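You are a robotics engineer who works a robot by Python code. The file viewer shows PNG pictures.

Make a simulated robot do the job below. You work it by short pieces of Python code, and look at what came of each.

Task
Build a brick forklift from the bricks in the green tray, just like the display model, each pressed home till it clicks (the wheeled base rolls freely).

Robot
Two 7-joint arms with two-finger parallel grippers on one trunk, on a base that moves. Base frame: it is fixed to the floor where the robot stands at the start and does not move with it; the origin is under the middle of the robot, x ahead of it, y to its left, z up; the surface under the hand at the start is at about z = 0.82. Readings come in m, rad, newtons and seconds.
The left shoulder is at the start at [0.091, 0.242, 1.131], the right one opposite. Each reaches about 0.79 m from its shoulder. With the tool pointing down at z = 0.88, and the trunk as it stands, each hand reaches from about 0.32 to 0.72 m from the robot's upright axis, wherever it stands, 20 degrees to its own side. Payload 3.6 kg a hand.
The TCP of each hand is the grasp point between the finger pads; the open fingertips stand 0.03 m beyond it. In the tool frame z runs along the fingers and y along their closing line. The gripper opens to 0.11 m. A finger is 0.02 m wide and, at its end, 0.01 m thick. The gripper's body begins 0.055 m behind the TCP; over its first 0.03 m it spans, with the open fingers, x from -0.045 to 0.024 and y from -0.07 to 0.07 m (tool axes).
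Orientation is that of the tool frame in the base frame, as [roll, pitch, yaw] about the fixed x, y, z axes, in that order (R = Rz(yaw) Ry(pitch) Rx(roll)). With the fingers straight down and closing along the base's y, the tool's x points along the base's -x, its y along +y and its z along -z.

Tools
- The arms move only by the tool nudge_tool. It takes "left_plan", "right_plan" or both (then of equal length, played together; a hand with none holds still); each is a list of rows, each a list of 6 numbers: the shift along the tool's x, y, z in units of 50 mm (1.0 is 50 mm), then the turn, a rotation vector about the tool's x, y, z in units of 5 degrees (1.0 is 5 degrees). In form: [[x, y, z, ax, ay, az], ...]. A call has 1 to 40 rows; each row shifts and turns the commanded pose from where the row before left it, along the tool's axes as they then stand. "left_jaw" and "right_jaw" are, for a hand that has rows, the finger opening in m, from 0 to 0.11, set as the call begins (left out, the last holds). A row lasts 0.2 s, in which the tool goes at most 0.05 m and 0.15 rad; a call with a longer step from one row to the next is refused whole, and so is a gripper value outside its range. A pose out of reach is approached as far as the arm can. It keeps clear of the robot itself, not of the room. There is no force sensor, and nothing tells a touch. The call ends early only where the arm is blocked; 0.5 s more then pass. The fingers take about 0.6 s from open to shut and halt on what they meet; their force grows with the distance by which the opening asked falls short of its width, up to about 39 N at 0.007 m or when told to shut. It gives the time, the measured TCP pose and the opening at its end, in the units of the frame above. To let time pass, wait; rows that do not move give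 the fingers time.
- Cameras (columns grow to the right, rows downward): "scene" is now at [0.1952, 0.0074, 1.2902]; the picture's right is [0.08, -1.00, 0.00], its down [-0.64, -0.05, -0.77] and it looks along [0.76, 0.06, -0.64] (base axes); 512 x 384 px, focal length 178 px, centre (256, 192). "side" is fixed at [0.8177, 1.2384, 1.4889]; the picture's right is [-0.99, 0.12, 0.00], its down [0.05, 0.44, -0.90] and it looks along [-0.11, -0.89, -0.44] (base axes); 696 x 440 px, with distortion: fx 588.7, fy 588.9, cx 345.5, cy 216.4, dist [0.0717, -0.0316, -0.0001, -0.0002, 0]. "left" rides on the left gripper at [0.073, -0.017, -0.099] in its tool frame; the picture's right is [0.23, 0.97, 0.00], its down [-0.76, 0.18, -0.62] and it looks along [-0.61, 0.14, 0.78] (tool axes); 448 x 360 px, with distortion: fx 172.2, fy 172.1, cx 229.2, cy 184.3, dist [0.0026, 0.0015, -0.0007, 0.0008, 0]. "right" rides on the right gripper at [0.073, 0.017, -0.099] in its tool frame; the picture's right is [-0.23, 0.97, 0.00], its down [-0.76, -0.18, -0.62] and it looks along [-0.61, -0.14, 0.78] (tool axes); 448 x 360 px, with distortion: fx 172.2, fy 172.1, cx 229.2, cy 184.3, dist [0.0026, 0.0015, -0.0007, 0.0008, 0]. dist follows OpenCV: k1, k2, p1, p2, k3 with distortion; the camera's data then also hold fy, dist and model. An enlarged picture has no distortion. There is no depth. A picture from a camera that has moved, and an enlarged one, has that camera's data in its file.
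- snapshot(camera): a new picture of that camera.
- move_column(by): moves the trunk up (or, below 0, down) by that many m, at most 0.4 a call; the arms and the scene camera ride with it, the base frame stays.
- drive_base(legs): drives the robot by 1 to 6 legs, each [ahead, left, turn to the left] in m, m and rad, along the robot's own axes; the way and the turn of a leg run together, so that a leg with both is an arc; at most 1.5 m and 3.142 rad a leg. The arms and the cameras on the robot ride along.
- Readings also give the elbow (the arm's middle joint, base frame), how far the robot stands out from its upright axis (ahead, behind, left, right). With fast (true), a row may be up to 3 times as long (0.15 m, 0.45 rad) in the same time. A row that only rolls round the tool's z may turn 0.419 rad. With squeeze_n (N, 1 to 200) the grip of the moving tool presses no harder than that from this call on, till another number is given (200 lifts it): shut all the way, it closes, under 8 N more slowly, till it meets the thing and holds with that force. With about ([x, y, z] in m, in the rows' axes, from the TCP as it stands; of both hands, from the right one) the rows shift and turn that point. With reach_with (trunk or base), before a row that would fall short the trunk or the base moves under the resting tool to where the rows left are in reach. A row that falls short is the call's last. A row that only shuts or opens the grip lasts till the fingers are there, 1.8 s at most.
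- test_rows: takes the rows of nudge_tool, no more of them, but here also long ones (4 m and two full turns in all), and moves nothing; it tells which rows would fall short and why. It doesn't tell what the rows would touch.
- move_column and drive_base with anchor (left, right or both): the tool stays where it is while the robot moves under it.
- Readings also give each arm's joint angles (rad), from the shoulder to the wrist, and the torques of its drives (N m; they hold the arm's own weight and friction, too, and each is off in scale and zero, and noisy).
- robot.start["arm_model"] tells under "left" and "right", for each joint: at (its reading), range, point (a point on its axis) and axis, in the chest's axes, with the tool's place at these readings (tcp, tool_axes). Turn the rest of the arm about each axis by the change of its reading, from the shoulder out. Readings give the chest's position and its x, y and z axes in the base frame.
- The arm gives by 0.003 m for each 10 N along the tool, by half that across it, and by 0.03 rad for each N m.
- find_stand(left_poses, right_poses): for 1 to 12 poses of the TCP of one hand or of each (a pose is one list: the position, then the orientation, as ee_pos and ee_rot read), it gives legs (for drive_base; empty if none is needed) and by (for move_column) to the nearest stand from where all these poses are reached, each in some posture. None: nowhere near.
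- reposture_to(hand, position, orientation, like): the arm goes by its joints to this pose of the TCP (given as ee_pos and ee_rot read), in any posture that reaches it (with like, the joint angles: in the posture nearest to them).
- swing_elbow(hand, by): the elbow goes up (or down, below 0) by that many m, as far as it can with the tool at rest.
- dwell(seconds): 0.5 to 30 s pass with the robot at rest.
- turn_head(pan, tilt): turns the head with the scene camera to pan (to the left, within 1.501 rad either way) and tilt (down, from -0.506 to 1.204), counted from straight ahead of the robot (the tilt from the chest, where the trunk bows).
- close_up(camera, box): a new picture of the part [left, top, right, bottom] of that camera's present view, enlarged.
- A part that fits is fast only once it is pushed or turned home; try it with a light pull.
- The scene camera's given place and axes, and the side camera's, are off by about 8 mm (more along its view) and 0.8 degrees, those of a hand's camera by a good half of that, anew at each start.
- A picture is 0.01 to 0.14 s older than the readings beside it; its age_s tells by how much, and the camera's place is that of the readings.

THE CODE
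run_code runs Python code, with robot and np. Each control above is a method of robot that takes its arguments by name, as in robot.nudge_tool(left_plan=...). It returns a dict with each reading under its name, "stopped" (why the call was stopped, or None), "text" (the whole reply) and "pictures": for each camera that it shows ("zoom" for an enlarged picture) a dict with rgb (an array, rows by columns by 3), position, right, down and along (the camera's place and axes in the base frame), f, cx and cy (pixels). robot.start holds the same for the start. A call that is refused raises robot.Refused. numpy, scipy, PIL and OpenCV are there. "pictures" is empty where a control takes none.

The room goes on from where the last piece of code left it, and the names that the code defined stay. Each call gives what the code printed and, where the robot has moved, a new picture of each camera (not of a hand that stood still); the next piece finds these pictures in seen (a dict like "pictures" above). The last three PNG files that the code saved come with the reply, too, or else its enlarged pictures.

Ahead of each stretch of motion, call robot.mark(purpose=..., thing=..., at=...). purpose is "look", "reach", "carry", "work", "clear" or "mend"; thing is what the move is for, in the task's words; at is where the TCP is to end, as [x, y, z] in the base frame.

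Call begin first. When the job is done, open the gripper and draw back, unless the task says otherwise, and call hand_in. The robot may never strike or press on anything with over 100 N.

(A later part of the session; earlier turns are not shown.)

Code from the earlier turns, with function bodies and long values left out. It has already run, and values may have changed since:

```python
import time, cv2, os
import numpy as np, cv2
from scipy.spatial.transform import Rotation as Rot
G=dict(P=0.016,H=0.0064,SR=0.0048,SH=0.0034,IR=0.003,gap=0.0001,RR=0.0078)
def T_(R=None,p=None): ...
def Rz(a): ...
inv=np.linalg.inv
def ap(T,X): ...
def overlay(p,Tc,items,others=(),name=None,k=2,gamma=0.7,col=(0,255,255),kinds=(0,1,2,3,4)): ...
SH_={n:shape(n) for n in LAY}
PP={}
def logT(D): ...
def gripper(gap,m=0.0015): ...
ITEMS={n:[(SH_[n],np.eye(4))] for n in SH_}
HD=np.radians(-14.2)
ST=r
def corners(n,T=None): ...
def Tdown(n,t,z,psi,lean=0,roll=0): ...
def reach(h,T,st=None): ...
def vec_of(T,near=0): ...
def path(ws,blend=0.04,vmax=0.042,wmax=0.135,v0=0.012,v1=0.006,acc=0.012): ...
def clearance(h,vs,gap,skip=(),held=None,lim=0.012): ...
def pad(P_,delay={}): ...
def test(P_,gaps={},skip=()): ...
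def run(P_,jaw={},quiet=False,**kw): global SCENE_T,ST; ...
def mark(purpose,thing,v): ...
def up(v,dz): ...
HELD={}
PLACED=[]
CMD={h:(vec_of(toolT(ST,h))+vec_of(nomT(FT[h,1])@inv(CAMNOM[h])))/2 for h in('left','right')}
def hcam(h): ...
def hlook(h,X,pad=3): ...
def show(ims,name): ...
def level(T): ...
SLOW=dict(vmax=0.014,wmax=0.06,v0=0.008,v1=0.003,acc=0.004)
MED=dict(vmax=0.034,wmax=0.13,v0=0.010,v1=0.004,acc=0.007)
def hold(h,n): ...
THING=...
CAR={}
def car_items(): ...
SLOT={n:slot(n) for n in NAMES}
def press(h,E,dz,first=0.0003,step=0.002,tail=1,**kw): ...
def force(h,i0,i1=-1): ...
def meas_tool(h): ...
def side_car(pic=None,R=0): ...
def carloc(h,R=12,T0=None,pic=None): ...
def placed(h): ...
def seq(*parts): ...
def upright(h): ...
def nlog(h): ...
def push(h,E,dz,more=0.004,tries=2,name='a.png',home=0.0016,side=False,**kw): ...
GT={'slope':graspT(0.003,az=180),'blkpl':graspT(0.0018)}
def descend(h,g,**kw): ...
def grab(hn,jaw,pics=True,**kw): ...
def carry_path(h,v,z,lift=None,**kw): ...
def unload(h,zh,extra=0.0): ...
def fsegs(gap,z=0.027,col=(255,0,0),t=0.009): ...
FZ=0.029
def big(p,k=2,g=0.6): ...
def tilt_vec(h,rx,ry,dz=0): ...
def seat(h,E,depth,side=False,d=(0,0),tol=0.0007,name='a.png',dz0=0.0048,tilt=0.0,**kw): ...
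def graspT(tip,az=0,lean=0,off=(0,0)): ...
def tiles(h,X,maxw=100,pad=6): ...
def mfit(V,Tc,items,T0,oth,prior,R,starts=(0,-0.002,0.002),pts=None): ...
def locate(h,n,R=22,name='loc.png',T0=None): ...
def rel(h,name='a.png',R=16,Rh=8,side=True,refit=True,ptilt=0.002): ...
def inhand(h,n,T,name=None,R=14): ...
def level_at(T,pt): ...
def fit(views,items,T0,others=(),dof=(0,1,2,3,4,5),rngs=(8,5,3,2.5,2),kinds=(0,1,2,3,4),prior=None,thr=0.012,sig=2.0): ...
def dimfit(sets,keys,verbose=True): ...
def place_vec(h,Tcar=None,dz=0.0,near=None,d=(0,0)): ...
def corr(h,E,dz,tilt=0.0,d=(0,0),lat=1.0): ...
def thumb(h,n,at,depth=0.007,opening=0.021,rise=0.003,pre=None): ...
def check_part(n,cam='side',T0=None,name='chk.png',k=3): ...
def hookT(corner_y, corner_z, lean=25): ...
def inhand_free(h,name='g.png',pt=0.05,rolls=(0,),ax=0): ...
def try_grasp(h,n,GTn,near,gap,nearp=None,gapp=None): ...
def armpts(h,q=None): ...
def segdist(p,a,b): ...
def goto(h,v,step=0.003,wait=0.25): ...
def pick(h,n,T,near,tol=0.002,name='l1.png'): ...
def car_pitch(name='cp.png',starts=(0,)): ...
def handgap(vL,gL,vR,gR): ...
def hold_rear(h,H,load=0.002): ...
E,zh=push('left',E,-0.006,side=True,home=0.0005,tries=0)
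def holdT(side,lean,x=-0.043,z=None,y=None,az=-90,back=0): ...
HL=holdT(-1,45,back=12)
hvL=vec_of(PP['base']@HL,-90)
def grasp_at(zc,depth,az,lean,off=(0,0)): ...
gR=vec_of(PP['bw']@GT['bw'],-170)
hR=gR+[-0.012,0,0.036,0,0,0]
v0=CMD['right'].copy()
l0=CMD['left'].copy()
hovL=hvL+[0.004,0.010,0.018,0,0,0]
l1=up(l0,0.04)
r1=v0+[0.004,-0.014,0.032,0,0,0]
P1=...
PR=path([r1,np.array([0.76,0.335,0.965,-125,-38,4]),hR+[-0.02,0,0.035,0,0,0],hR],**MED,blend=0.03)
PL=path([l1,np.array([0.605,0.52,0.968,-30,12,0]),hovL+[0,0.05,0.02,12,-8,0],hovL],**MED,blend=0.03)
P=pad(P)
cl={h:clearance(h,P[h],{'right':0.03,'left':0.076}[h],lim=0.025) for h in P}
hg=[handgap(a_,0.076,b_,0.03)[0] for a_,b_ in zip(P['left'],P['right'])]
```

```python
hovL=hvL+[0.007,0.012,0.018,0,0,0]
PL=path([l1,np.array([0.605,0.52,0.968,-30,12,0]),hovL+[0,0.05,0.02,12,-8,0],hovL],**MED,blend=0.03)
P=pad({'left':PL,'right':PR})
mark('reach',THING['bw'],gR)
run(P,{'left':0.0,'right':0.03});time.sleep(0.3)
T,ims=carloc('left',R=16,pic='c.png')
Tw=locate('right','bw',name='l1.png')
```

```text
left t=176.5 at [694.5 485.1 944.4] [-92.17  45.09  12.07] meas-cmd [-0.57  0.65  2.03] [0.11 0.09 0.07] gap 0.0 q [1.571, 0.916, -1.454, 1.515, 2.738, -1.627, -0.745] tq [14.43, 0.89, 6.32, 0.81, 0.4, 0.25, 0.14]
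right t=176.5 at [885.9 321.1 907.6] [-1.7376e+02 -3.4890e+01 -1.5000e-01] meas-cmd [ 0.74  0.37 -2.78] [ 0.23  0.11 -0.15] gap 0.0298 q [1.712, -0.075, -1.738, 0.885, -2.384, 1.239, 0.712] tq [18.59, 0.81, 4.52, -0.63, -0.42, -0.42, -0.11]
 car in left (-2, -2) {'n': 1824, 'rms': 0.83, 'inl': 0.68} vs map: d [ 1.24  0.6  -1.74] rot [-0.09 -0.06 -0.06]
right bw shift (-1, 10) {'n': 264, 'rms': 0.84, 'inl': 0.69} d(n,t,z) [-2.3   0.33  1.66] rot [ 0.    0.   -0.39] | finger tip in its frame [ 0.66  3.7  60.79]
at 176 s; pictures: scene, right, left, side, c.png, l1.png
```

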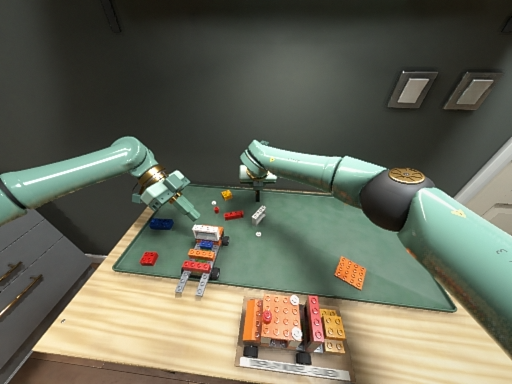

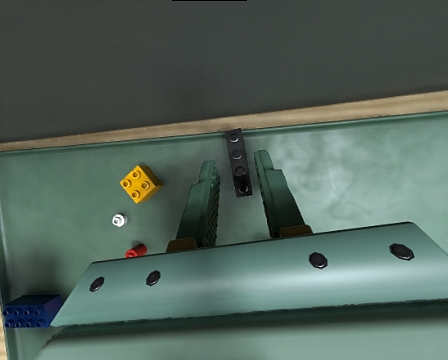

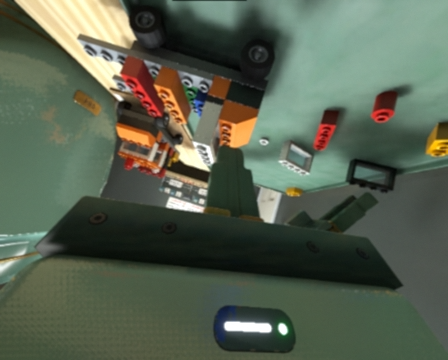

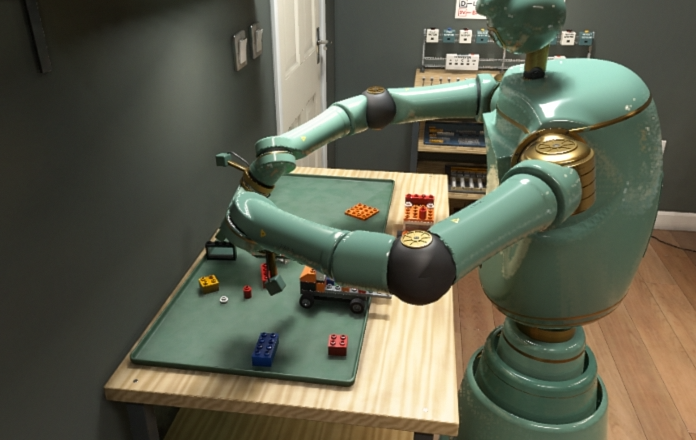

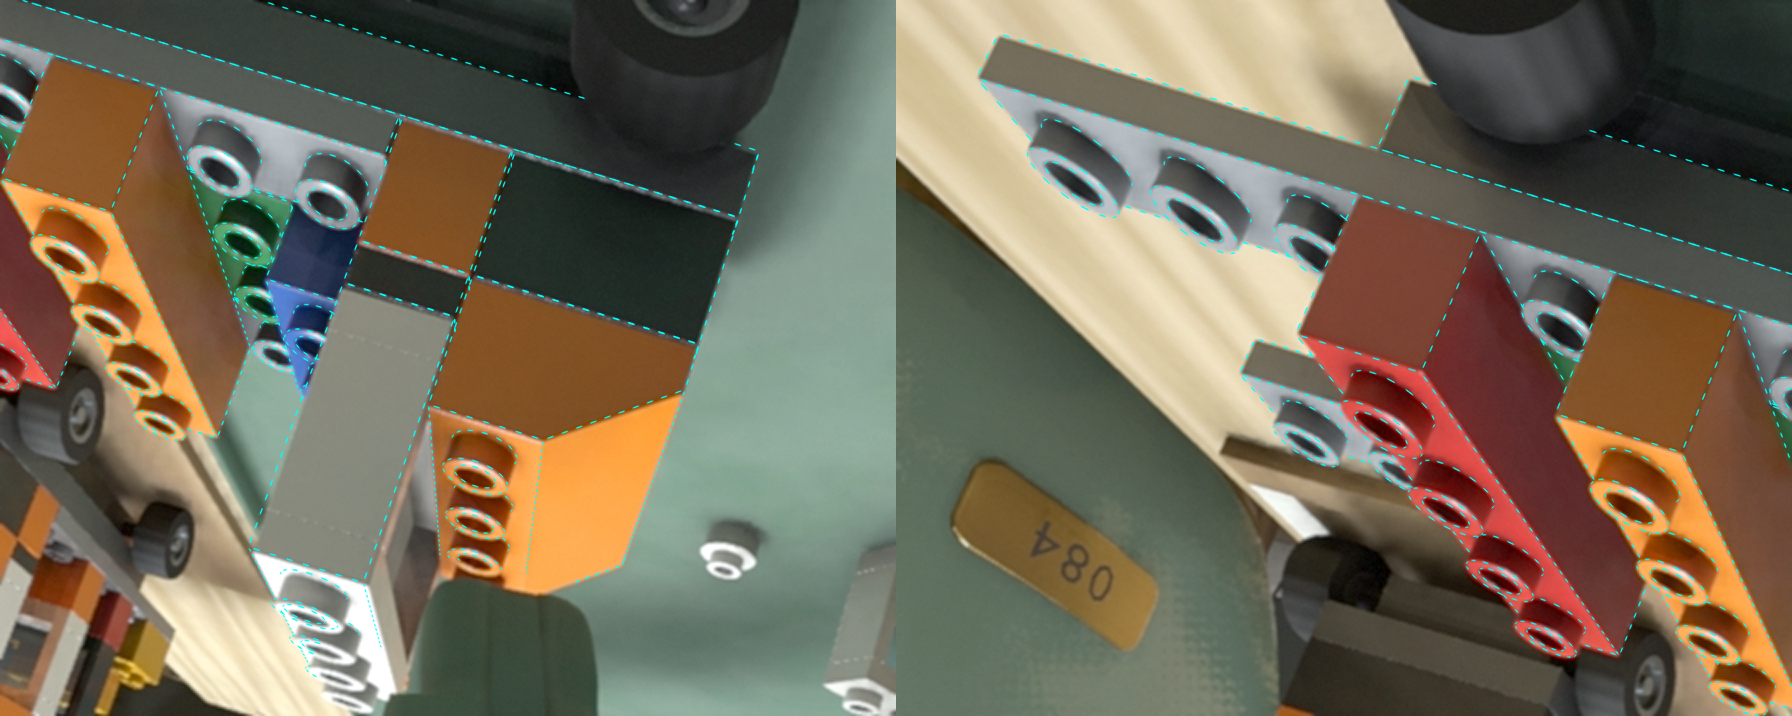

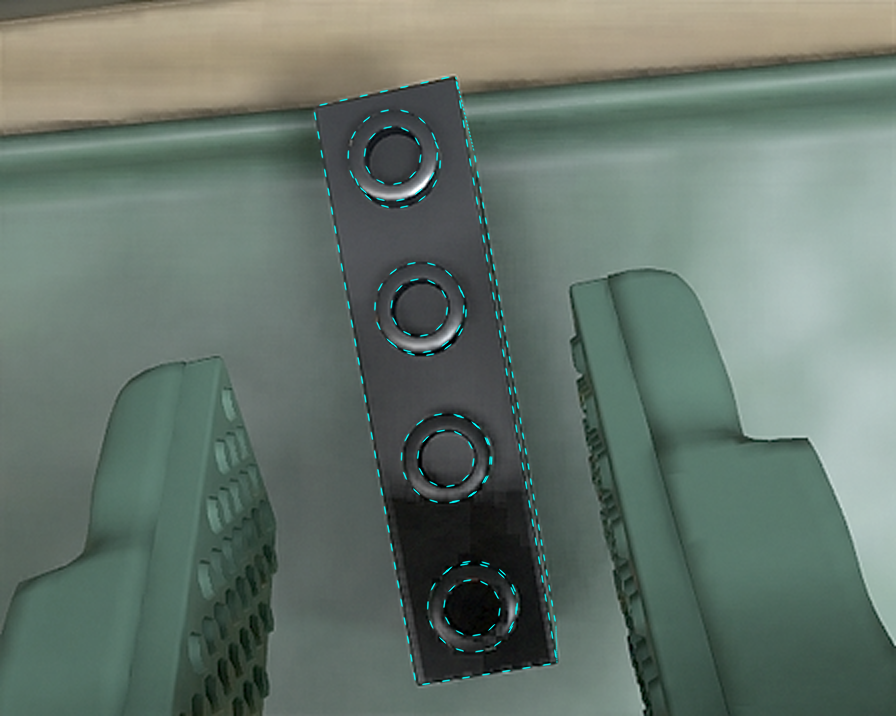

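```python
def hold_plan(h,H,load=0.002):
    v=CMD[h].copy();T=CAR[h]@H;c=np.array([0,0,FZ,1]);d=(T@c-Tdown(*v)@c)[:3];hv=v+np.r_[Rz(-HD)@d,0,0,0]
    return hv,path([v,up(hv,0.006),up(hv,-load)],**SLOW,blend=0.004)+[up(hv,-load)]
HV={};HV['left'],PL=hold_plan('left',HL,0.0015)
gR=vec_of(level(Tw)@GT['bw'],-170);i0=nlog('left')
run({'left':PL,'right':descend('right',gR)});time.sleep(0.3);print(force('left',i0))
Tw=locate('right','bw',name='l1.png',T0=Tw,R=12);print('tool vs wanted',np.round((inv(level(Tw)@GT['bw'])@Tdown(*CMD['right']))[:3,3]*1000,2))
T,ims=carloc('left',R=16,pic='c.png')
```

```text
left t=177.8 at [686.5 473.9 926.4] [-92.17  45.32  11.89] meas-cmd [-0.37  2.11  5.29] [ 0.11  0.32 -0.11] gap 0.0 q [1.553, 0.916, -1.491, 1.559, 2.698, -1.538, -0.782] tq [10.98, 0.82, 4.71, 0.06, -0.37, -0.24, 0.06]
right t=177.8 at [897.3 320.  875.6] [-174.28  -34.84   -0.21] meas-cmd [ 2.48 -1.16 -0.44] [ 0.1   0.16 -0.21] gap 0.0298 q [1.639, -0.134, -1.735, 0.733, -2.381, 1.161, 0.682] tq [18.16, 0.02, 3.56, 0.0, -0.43, -0.39, -0.08]
[-2.   0.8  7.8]
right bw shift (-2, 4) {'n': 294, 'rms': 0.91, 'inl': 0.65} d(n,t,z) [-0.28  0.46 -1.07] rot [-0.   -0.01  0.23] | finger tip in its frame [-0.51 -6.22 27.52]
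tool vs wanted [ 0.8   0.45 -0.74]
 car in left (-7, 2) {'n': 1499, 'rms': 0.82, 'inl': 0.67} vs map: d [ 0.67  1.03 -5.13] rot [-0.25 -0.13 -0.07]
at 178 s; pictures: scene, right, left, side, l1.png, c.png
```

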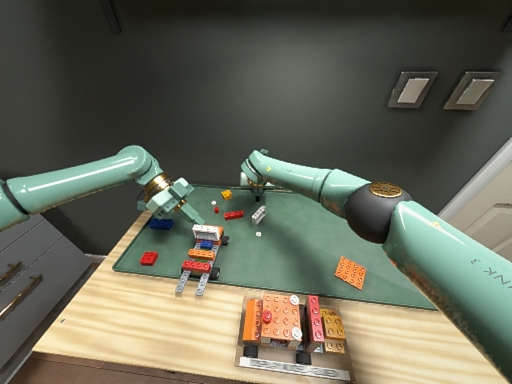

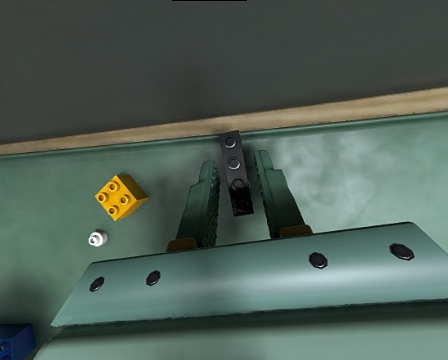

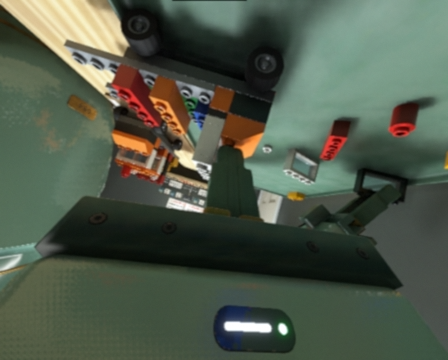

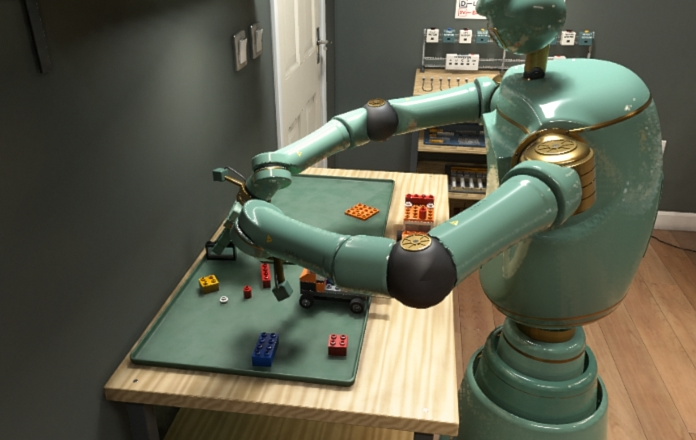

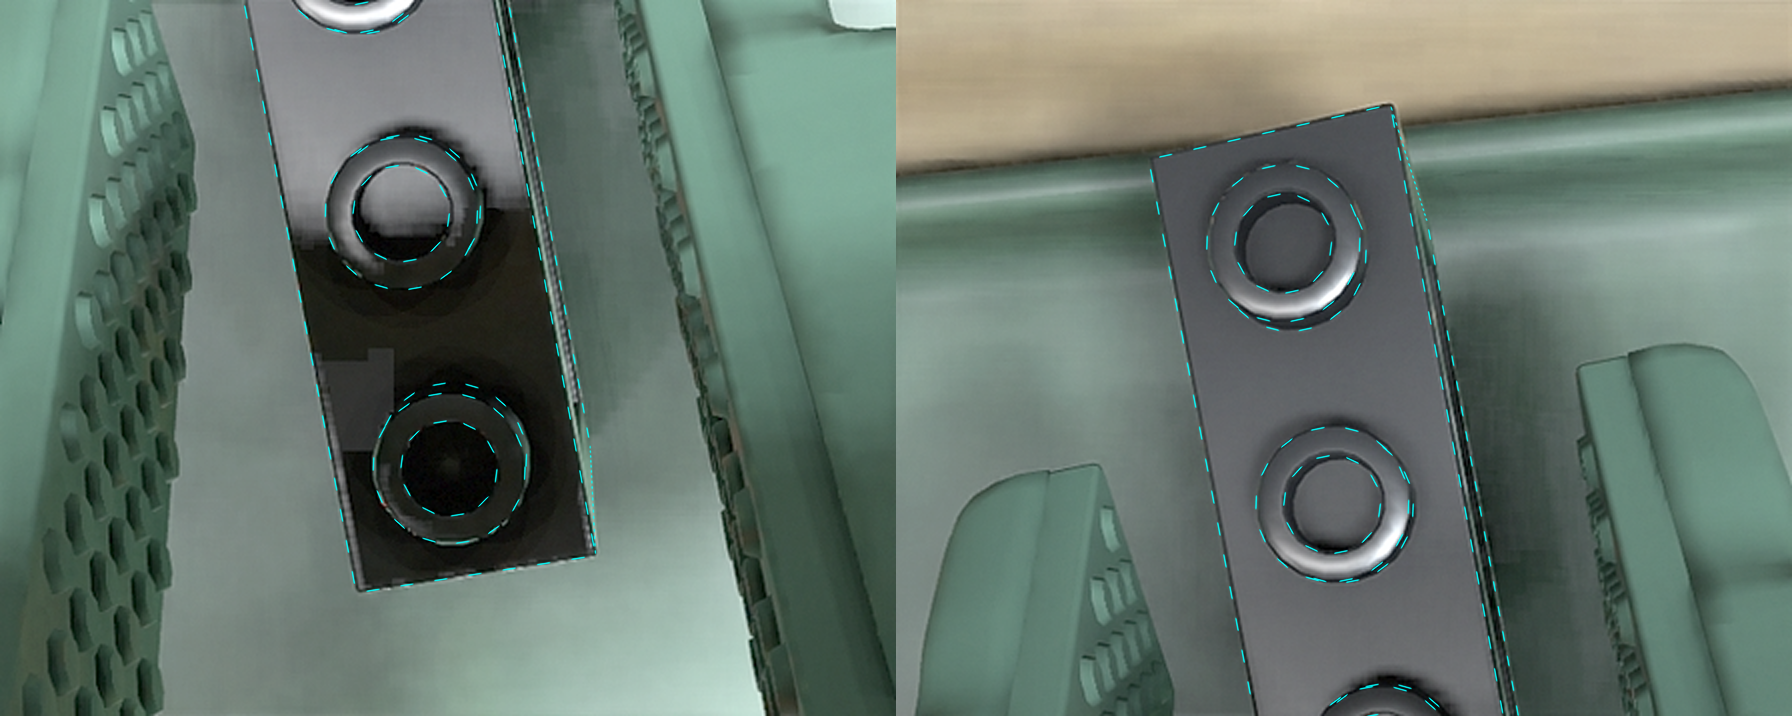

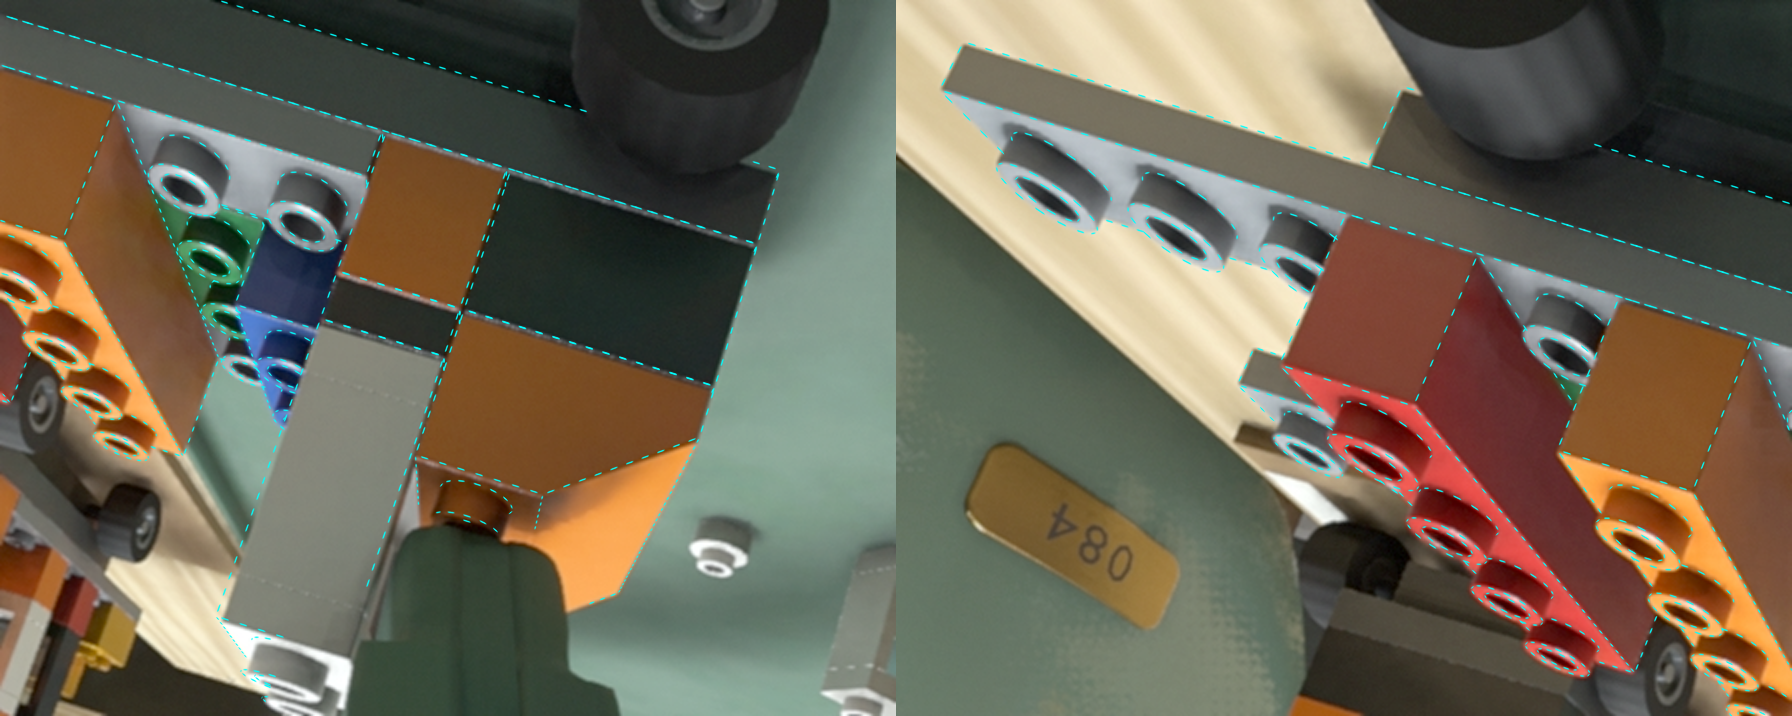

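```python
grab({'right':('bw',Tw)},{'right':0.0})
Th=inhand_free('right',name=None,rolls=(-2,0,2),ax=1)
upright('right')
v=place_vec('right',dz=0.011,near=-90);print(v)
a=CMD['right']+[-0.02,0,0.085,0,0,0];m=np.array([0.66,0.31,0.985,-115,-35,0]);b=v.copy();b[2]=0.975;b[1]-=0.02
P={'right':path([CMD['right'],up(CMD['right'],0.02),a,m,b,v],**MED,blend=0.03)}
ok=test(P);print(clearance('right',P['right'],0.015,held=HELD['right'],lim=0.03),[handgap(CMD['left'],0,b_,0.015)[0] for b_ in P['right']])
```

```text
right t=178.4 at [897.4 319.8 875.6] [-174.28  -34.84   -0.21] meas-cmd [ 2.53 -1.35 -0.44] [ 0.1   0.16 -0.21] gap 0.0147 q [1.637, -0.136, -1.735, 0.73, -2.381, 1.159, 0.681] tq [17.58, -0.93, 3.22, 0.05, -0.08, -0.22, -0.08]
in hand right bw (1, -1) {'n': 191, 'rms': 1.0, 'inl': 0.56} p(mm)=[-20.72  -0.34  47.77] rpy=[-145.      0.18  -90.09] tip above its foot 27.3
-2 {'n': 192, 'rms': 0.89, 'inl': 0.62} p(mm)=[-20.27  -1.16  47.84] rpy=[-145.66    1.13  -89.18] tilt [-0.66 -1.4 ] tip above foot 27.0
0 {'n': 192, 'rms': 0.89, 'inl': 0.64} p(mm)=[-20.31  -1.1   47.83] rpy=[-145.61    1.07  -89.28] tilt [-0.62 -1.29] tip above foot 27.0
2 {'n': 193, 'rms': 0.91, 'inl': 0.63} p(mm)=[-20.38  -0.7   47.79] rpy=[-145.48    0.61  -89.65] tilt [-0.48 -0.7 ] tip above foot 27.0
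[ 5.81648731e-01  4.28673408e-01  9.43852686e-01 -9.24599101e+01
 -3.50000000e+01  2.54444375e-14]
rows 18 every row is in reach
 clear right {'rim': (10.7, 'held', 0.0), 'base': (7.5, 'held', 17.0)}
{'wall': (22.7, 'held', 0.0), 'rim': (10.7, 'held', 0.0), 'base': (7.5, 'held', 17.0)} [119, 118, 120, 120, 124, 125, 124, 131, 122, 117, 118, 111, 95, 83, 82, 79, 74, 73]
at 178 s; pictures: scene, right, side, g_right.png
```

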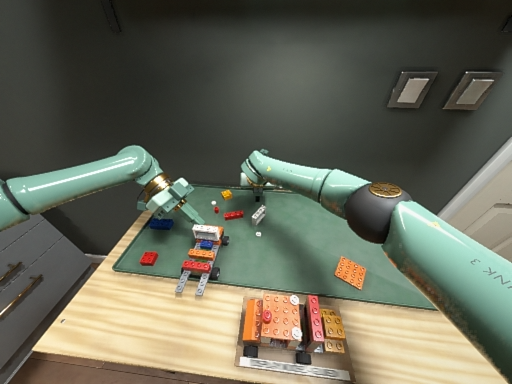

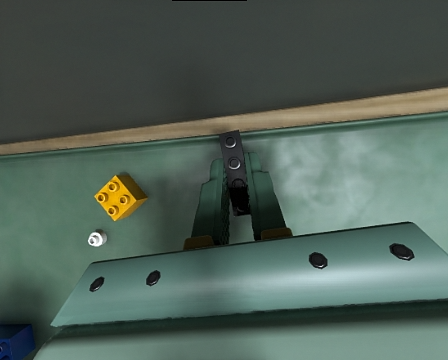

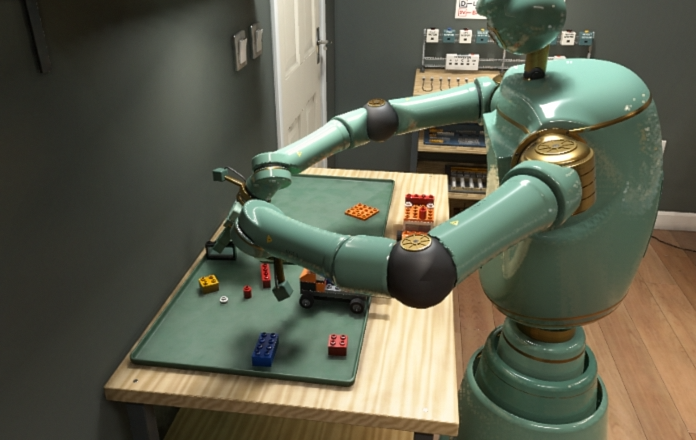

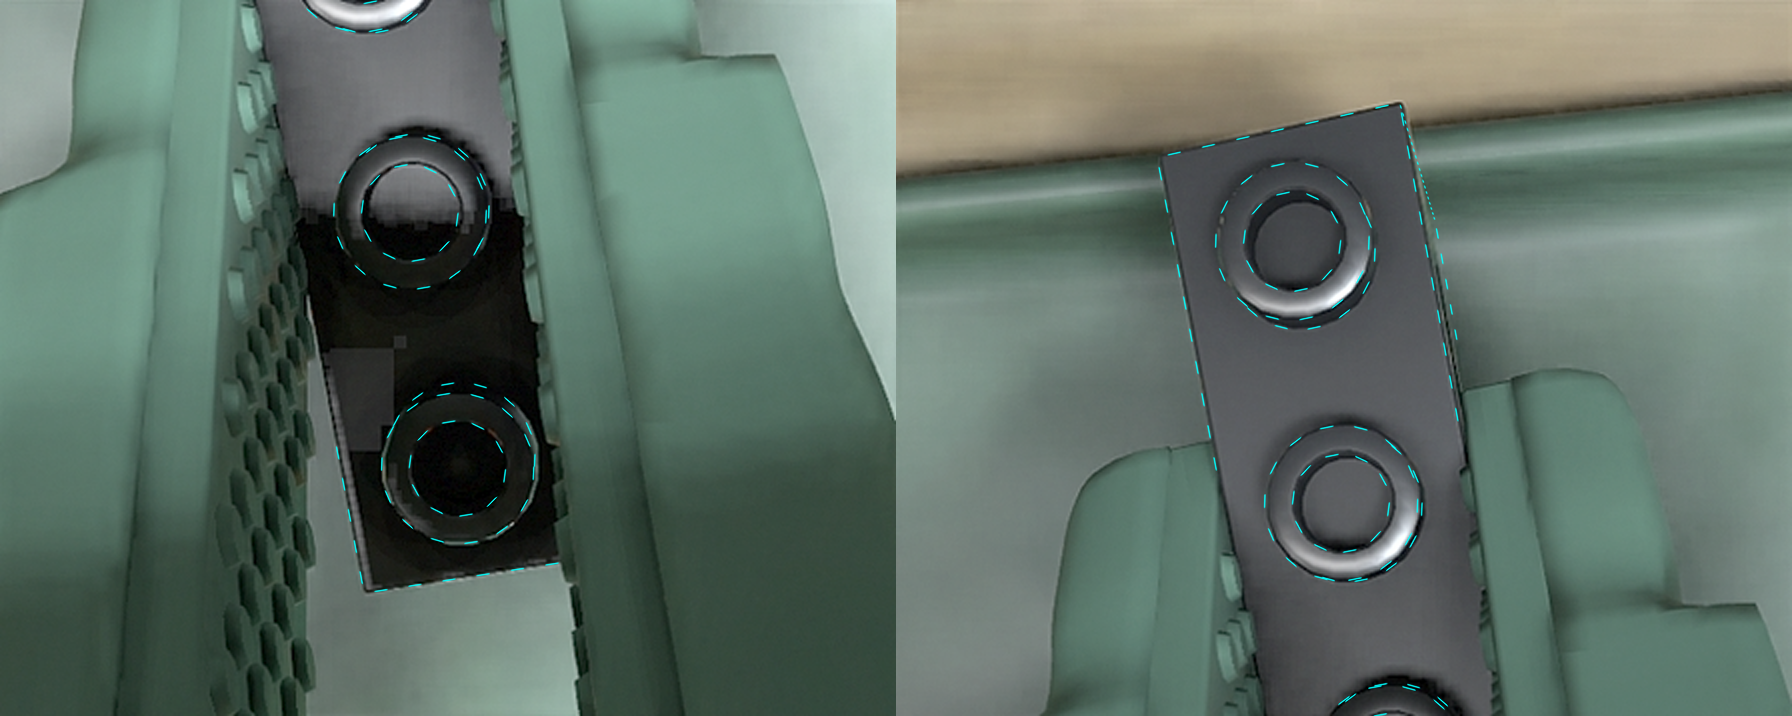

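```python
def rel2(h,name='a.png',pt=0.03,R=12,gam=0.6):
    """held part of hand h relative to the car, from both hand cameras"""
    o='left' if h=='right' else 'right';n,Th=HELD[h];rd=SH_[n].kind=='round'
    carloc(h,R);carloc(o,R)
    Ch=inv(CAR[h]);T0=Ch@Tdown(*CMD[h])@Th
    oth=[(gripper(ST[k+'_finger_gap'],0.0008),inv(CAR[k])@Tdown(*CMD[k])) for k in CMD]+[(s,T_(None,[0,0,-0.0012])@t) for s,t in car_items()]
    V=[]
    for k in (h,o):
        V+=[(p,inv(CAR[k])@hcam(k)) for p in tiles(k,ap(CAR[k],corners(n,T0)),pad=7)]
    T1,info=fit(V,ITEMS[n],T0,oth,rngs=(9,6,4,3,2.5),prior=[0.001]*3+[pt,pt,0.0001 if rd else 0.02])
    D=inv(T0)@T1;HELD[h]=(n,inv(Tdown(*CMD[h]))@CAR[h]@T1);E=inv(SLOT[n])@T1
    print(' moved in the grip',np.round(D[:3,3]*1000,2),np.round(np.degrees(logT(D)[3:]),2),info)
    print(' => both cams: part - slot (mm)',np.round(E[:3,3]*1000,2),'rot (deg)',np.round(np.degrees(logT(E)[3:]),2))
    if name: show([overlay(p,Tc,[(SH_[n],T1)],oth,k=2) for p,Tc in (V[:1]+V[-1:] if len(V)<3 else V[:4])],name)
    return E
mark('carry',THING['bw'],place_vec('right',near=-90))
run(P);time.sleep(0.3)
E=rel2('right')
```

```text
right t=182.5 at [581.8 428.5 943.4] [-92.81 -34.89   0.15] meas-cmd [ 0.11 -0.17 -0.45] [-0.35  0.11  0.15] gap 0.0147 q [1.759, 0.105, -1.672, 1.833, -2.049, 1.033, 0.019] tq [13.56, 0.43, 6.81, -0.02, -0.13, -0.4, -0.09]
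 car in right (2, -2) {'n': 1182, 'rms': 0.72, 'inl': 0.72} vs map: d [ 2.25 -0.16  1.6 ] rot [-0.26 -0.44  0.26]
 car in left (-7, 2) {'n': 1461, 'rms': 0.86, 'inl': 0.64} vs map: d [ 0.7   0.97 -5.1 ] rot [-0.35 -0.2  -0.08]
 moved in the grip [ 0.3  -0.01  0.8 ] [-0.15 -0.61 -0.12] {'n': 320, 'rms': 1.15, 'inl': 0.41}
 => both cams: part - slot (mm) [-1.68 -0.26  9.8 ] rot (deg) [ 0.11 -0.17 -0.38]
at 182 s; pictures: scene, right, side, a.png
```

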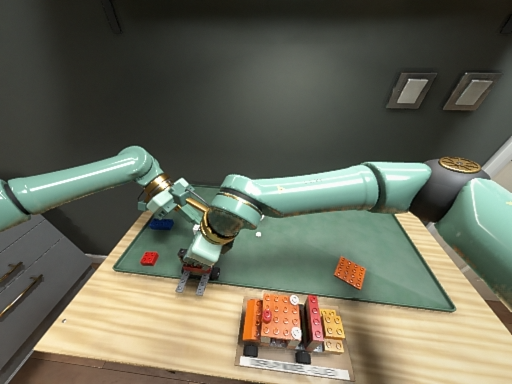

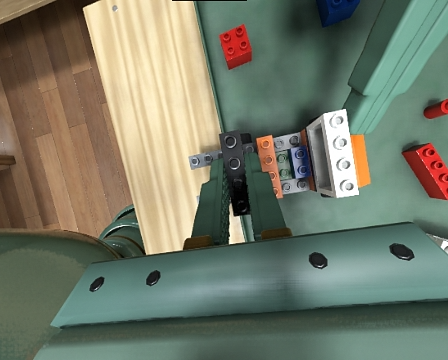

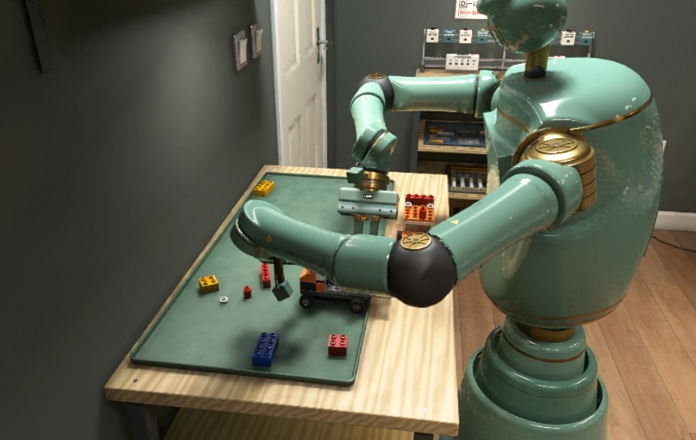

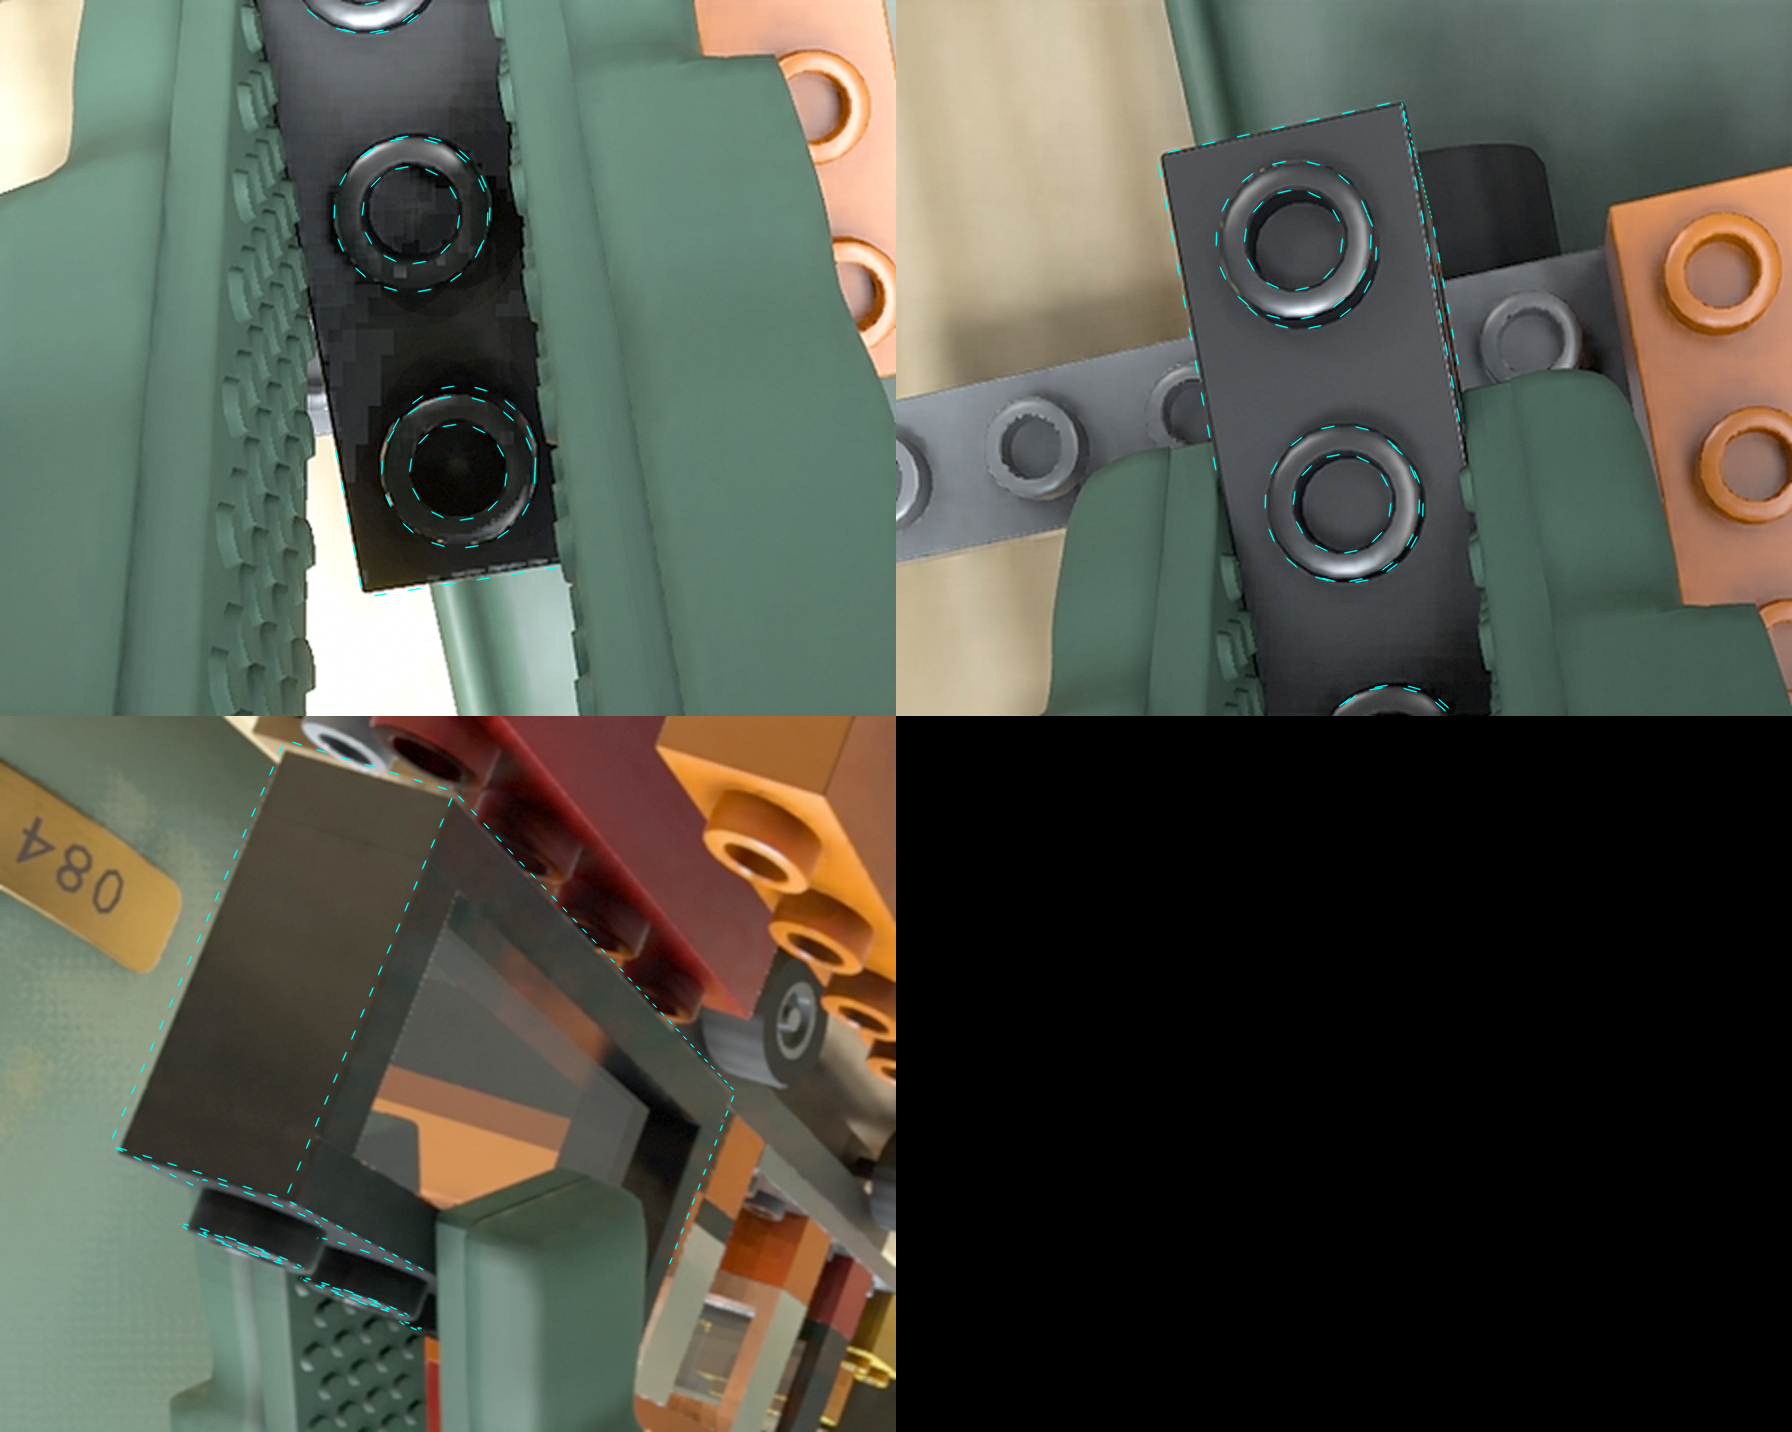

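```python
def local_rel(cam,n,Tin,refs,name='b.png',prior=None):
    """in hand camera cam: first the reference parts near the slot, then the part n (guess Tin in the car frame)"""
    Tc=inv(CAR[cam])@hcam(cam);it=[(SH_[m],SLOT[m]) for m in refs]
    X=np.vstack([corners(n,Tin)]+[corners(m,SLOT[m]) for m in refs[:1]]);p=hlook(cam,ap(CAR[cam],X),5)
    hs=[(gripper(ST[k+'_finger_gap'],0.0008),inv(CAR.get(k,PP['base']))@Tdown(*CMD[k])) for k in CMD]
    rest=[(SH_[m],SLOT[m]) for m in PLACED if m not in refs and m!=n]+[(SH_['base'],np.eye(4))]
    T,info=fit([(p,Tc)],it,np.eye(4),hs+rest+[(SH_[n],Tin)],rngs=(7,5,3,2.5),prior=[0.001,0.0002,0.001,0.001,0.002,0.002])
    o2=hs+[(s,T@T_(None,[0,0,-0.0012])@t) for s,t in it+rest]
    T1,i2=fit([(p,Tc)],ITEMS[n],T@Tin,o2,rngs=(9,6,4,2.5),prior=prior or [0.001,0.00015,0.001,0.004,0.02,0.003])
    E=inv(T@SLOT[n])@T1
    print(' => %s cam, local: part - slot (mm)'%cam,np.round(E[:3,3]*1000,2),'rot',np.round(np.degrees(logT(E)[3:]),2),i2,'| refs',np.round(T[:3,3]*1000,2),info)
    if name: show([overlay(p,Tc,[(SH_[n],T1)]+[(s,T@t) for s,t in it],hs+rest,k=2),big(p,2)],name)
    return E
E2=local_rel('left','bw',SLOT['bw']@E,['red1','or2'])
```

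```text
=> left cam, local: part - slot (mm) [-2.17 -0.24  9.74] rot [ 0.07 -0.69 -0.35] {'n': 161, 'rms': 1.23, 'inl': 0.38} | refs [0.1  0.06 0.11] {'n': 399, 'rms': 0.84, 'inl': 0.65}
at 182 s; pictures: b.png
```

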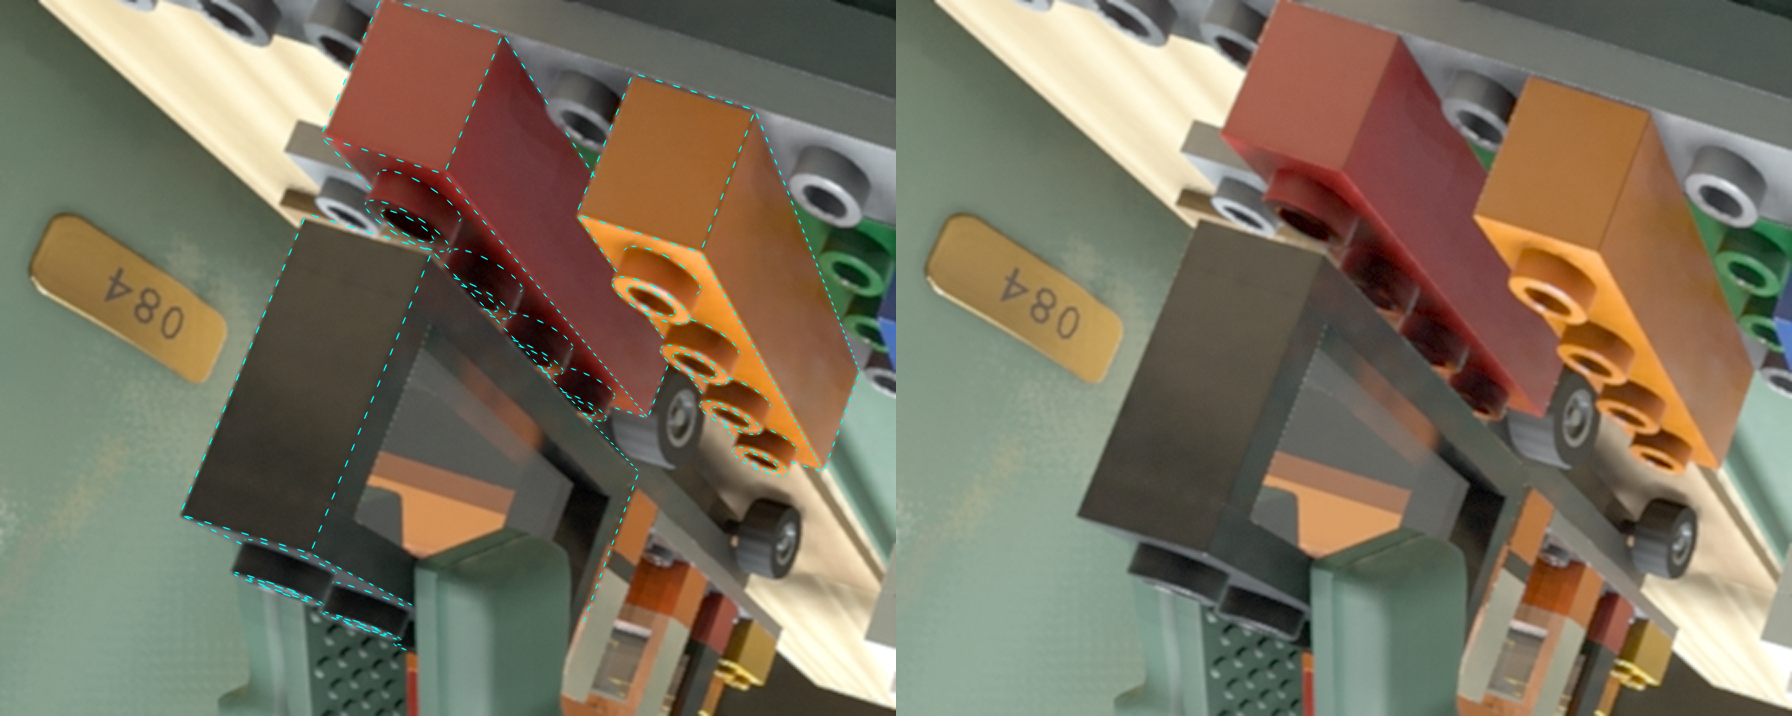

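```python
E[0,3]=-0.002
goto('right',corr('right',E,0.0048,lat=0.95))
E=rel2('right',name=None,pt=0.01)
E2=local_rel('left','bw',SLOT['bw']@E,['red1','or2'])
```

```text
car in right (-1, 6) {'n': 1278, 'rms': 0.75, 'inl': 0.72} vs map: d [ 1.98 -0.58  2.38] rot [-0.33 -0.36  0.15]
 car in left (-7, 2) {'n': 1367, 'rms': 0.84, 'inl': 0.6} vs map: d [ 0.69  0.93 -5.09] rot [-0.35 -0.19 -0.08]
 moved in the grip [0.01 0.18 0.35] [ 0.18 -0.12  0.  ] {'n': 321, 'rms': 1.17, 'inl': 0.42}
 => both cams: part - slot (mm) [0.41 0.68 4.43] rot (deg) [ 0.37 -0.37  0.09]
 => left cam, local: part - slot (mm) [0.21 0.73 4.44] rot [ 0.39 -1.3   0.06] {'n': 158, 'rms': 1.07, 'inl': 0.53} | refs [0.06 0.07 0.12] {'n': 342, 'rms': 0.77, 'inl': 0.68}
at 183 s; pictures: scene, right, side, b.png
```

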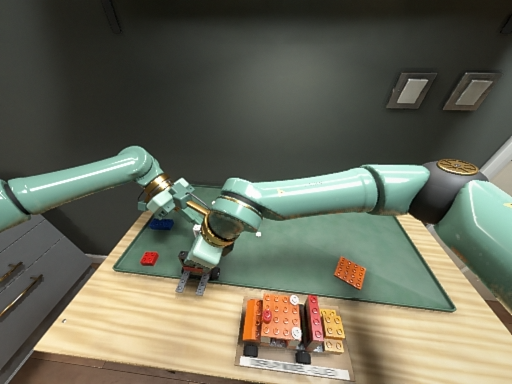

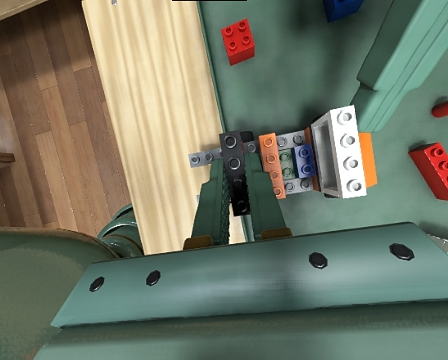

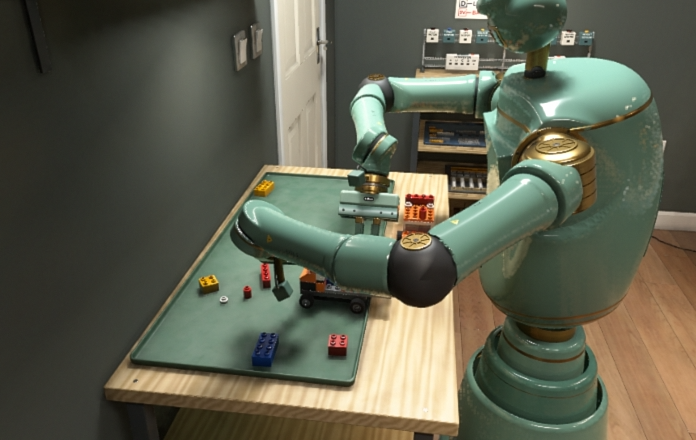

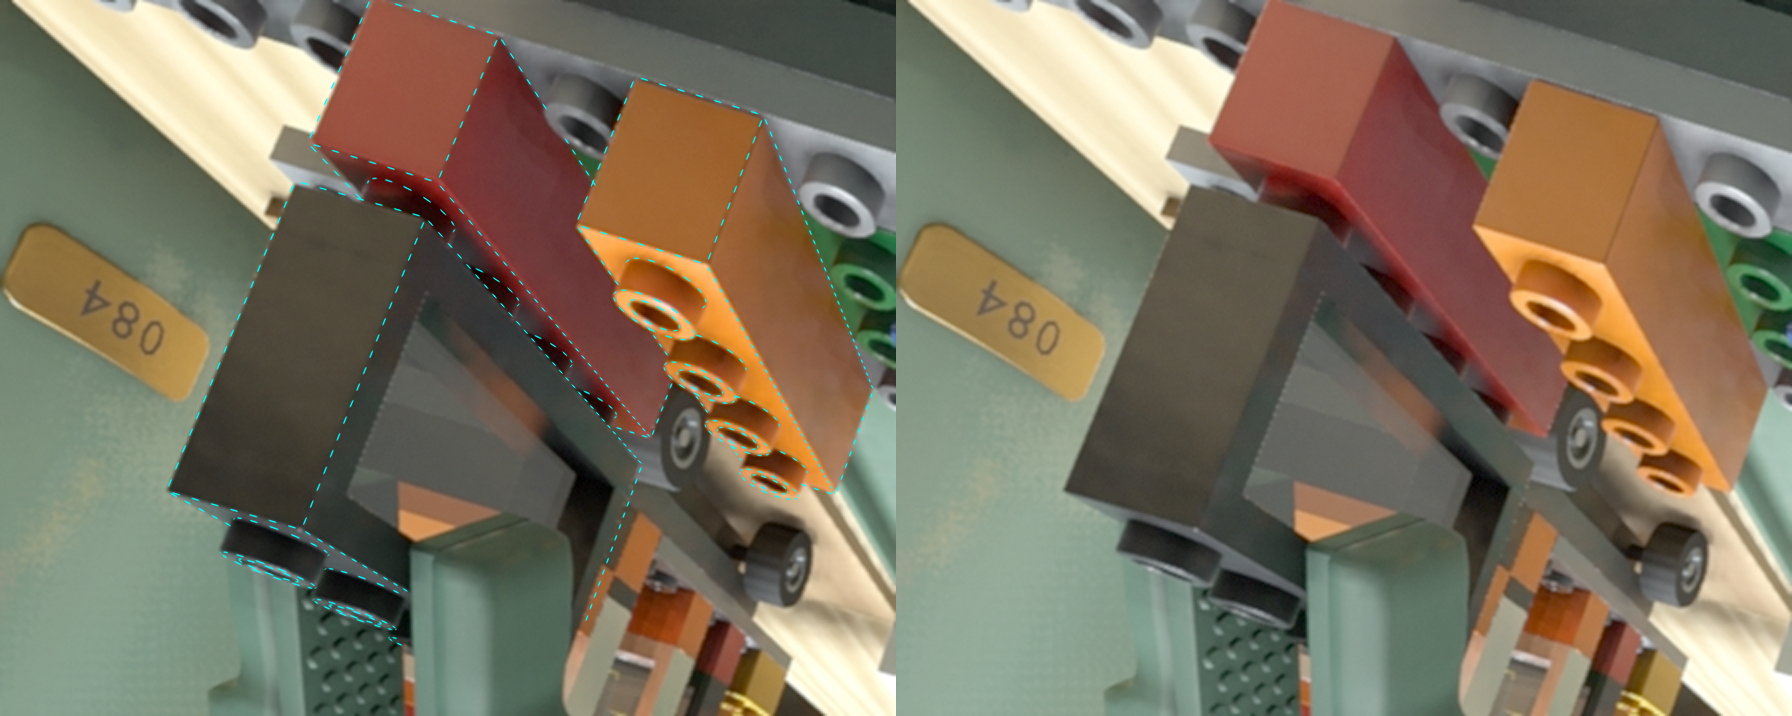

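```python
def lean_lead(h):
    """commanded sideways offset (table axes) per unit of over-travel that cancels the tool's unequal give"""
    a=Rz(-HD)@Tdown(*CMD[h])[:3,2];C=0.15*np.eye(3)+0.15*np.outer(a,a);d=C@[0,0,1];return -d[:2]/d[2]
def push2(h,E,depth,d=(0,0),lat=0.9,step=0.0025,tilt=0.0):
    i0=nlog(h);zh=corr(h,E,0,d=d,lat=lat,tilt=tilt);mark('work',THING[HELD[h][0]],zh)
    v1=corr(h,E,E[2,3]-0.0001,d=d,lat=lat,tilt=tilt);v2=corr(h,E,depth,d=d,lat=lat,tilt=tilt);v2[:2]+=lean_lead(h)*abs(depth)
    n=max(1,int(np.ceil(abs(v2[2]-v1[2])/step)))
    run({h:[v1]+[v1+(v2-v1)*(i+1)/n for i in range(n)]+[v2]});print('force',force(h,i0));return zh
def unload2(h,zh,extra=0.0005):
    v=up(zh,extra);run({h:[(CMD[h]+v)/2,v]},quiet=True)
print(lean_lead('right'))
E[0,3]=0.0003
zh=push2('right',E,-0.006)
E=rel2('right',name=None,pt=0.01)
E2=local_rel('left','bw',SLOT['bw']@E,['red1','or2'])
```

```text
[0.01029583 0.28098647]
right t=184.6 at [579.8 427.9 932.6] [-9.223e+01 -3.507e+01  3.000e-02] meas-cmd [-0.3  -2.87  4.17] [-0.05 -0.07  0.03] gap 0.0147 q [1.74, 0.101, -1.688, 1.829, -2.066, 1.019, 0.017] tq [10.11, 0.5, 2.06, -0.77, -0.05, 0.18, -0.2]
force [-0.8 -3.2 12.1]
 car in right (0, 5) {'n': 1263, 'rms': 0.75, 'inl': 0.73} vs map: d [ 2.26 -1.81 -3.71] rot [-0.19 -0.5  -0.03]
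 car in left (-8, 2) {'n': 1319, 'rms': 0.82, 'inl': 0.66} vs map: d [ 0.81  0.94 -4.99] rot [-0.19 -0.28 -0.23]
 moved in the grip [0.13 0.19 0.33] [ 0.28 -0.29 -0.27] {'n': 339, 'rms': 1.12, 'inl': 0.49}
 => both cams: part - slot (mm) [0.03 0.06 0.28] rot (deg) [ 0.51 -0.52 -0.08]
 => left cam, local: part - slot (mm) [0.17 0.12 0.13] rot [ 0.54 -1.54 -0.12] {'n': 163, 'rms': 0.82, 'inl': 0.58} | refs [0.07 0.04 0.13] {'n': 312, 'rms': 0.71, 'inl': 0.72}
at 185 s; pictures: scene, right, side, b.png
```

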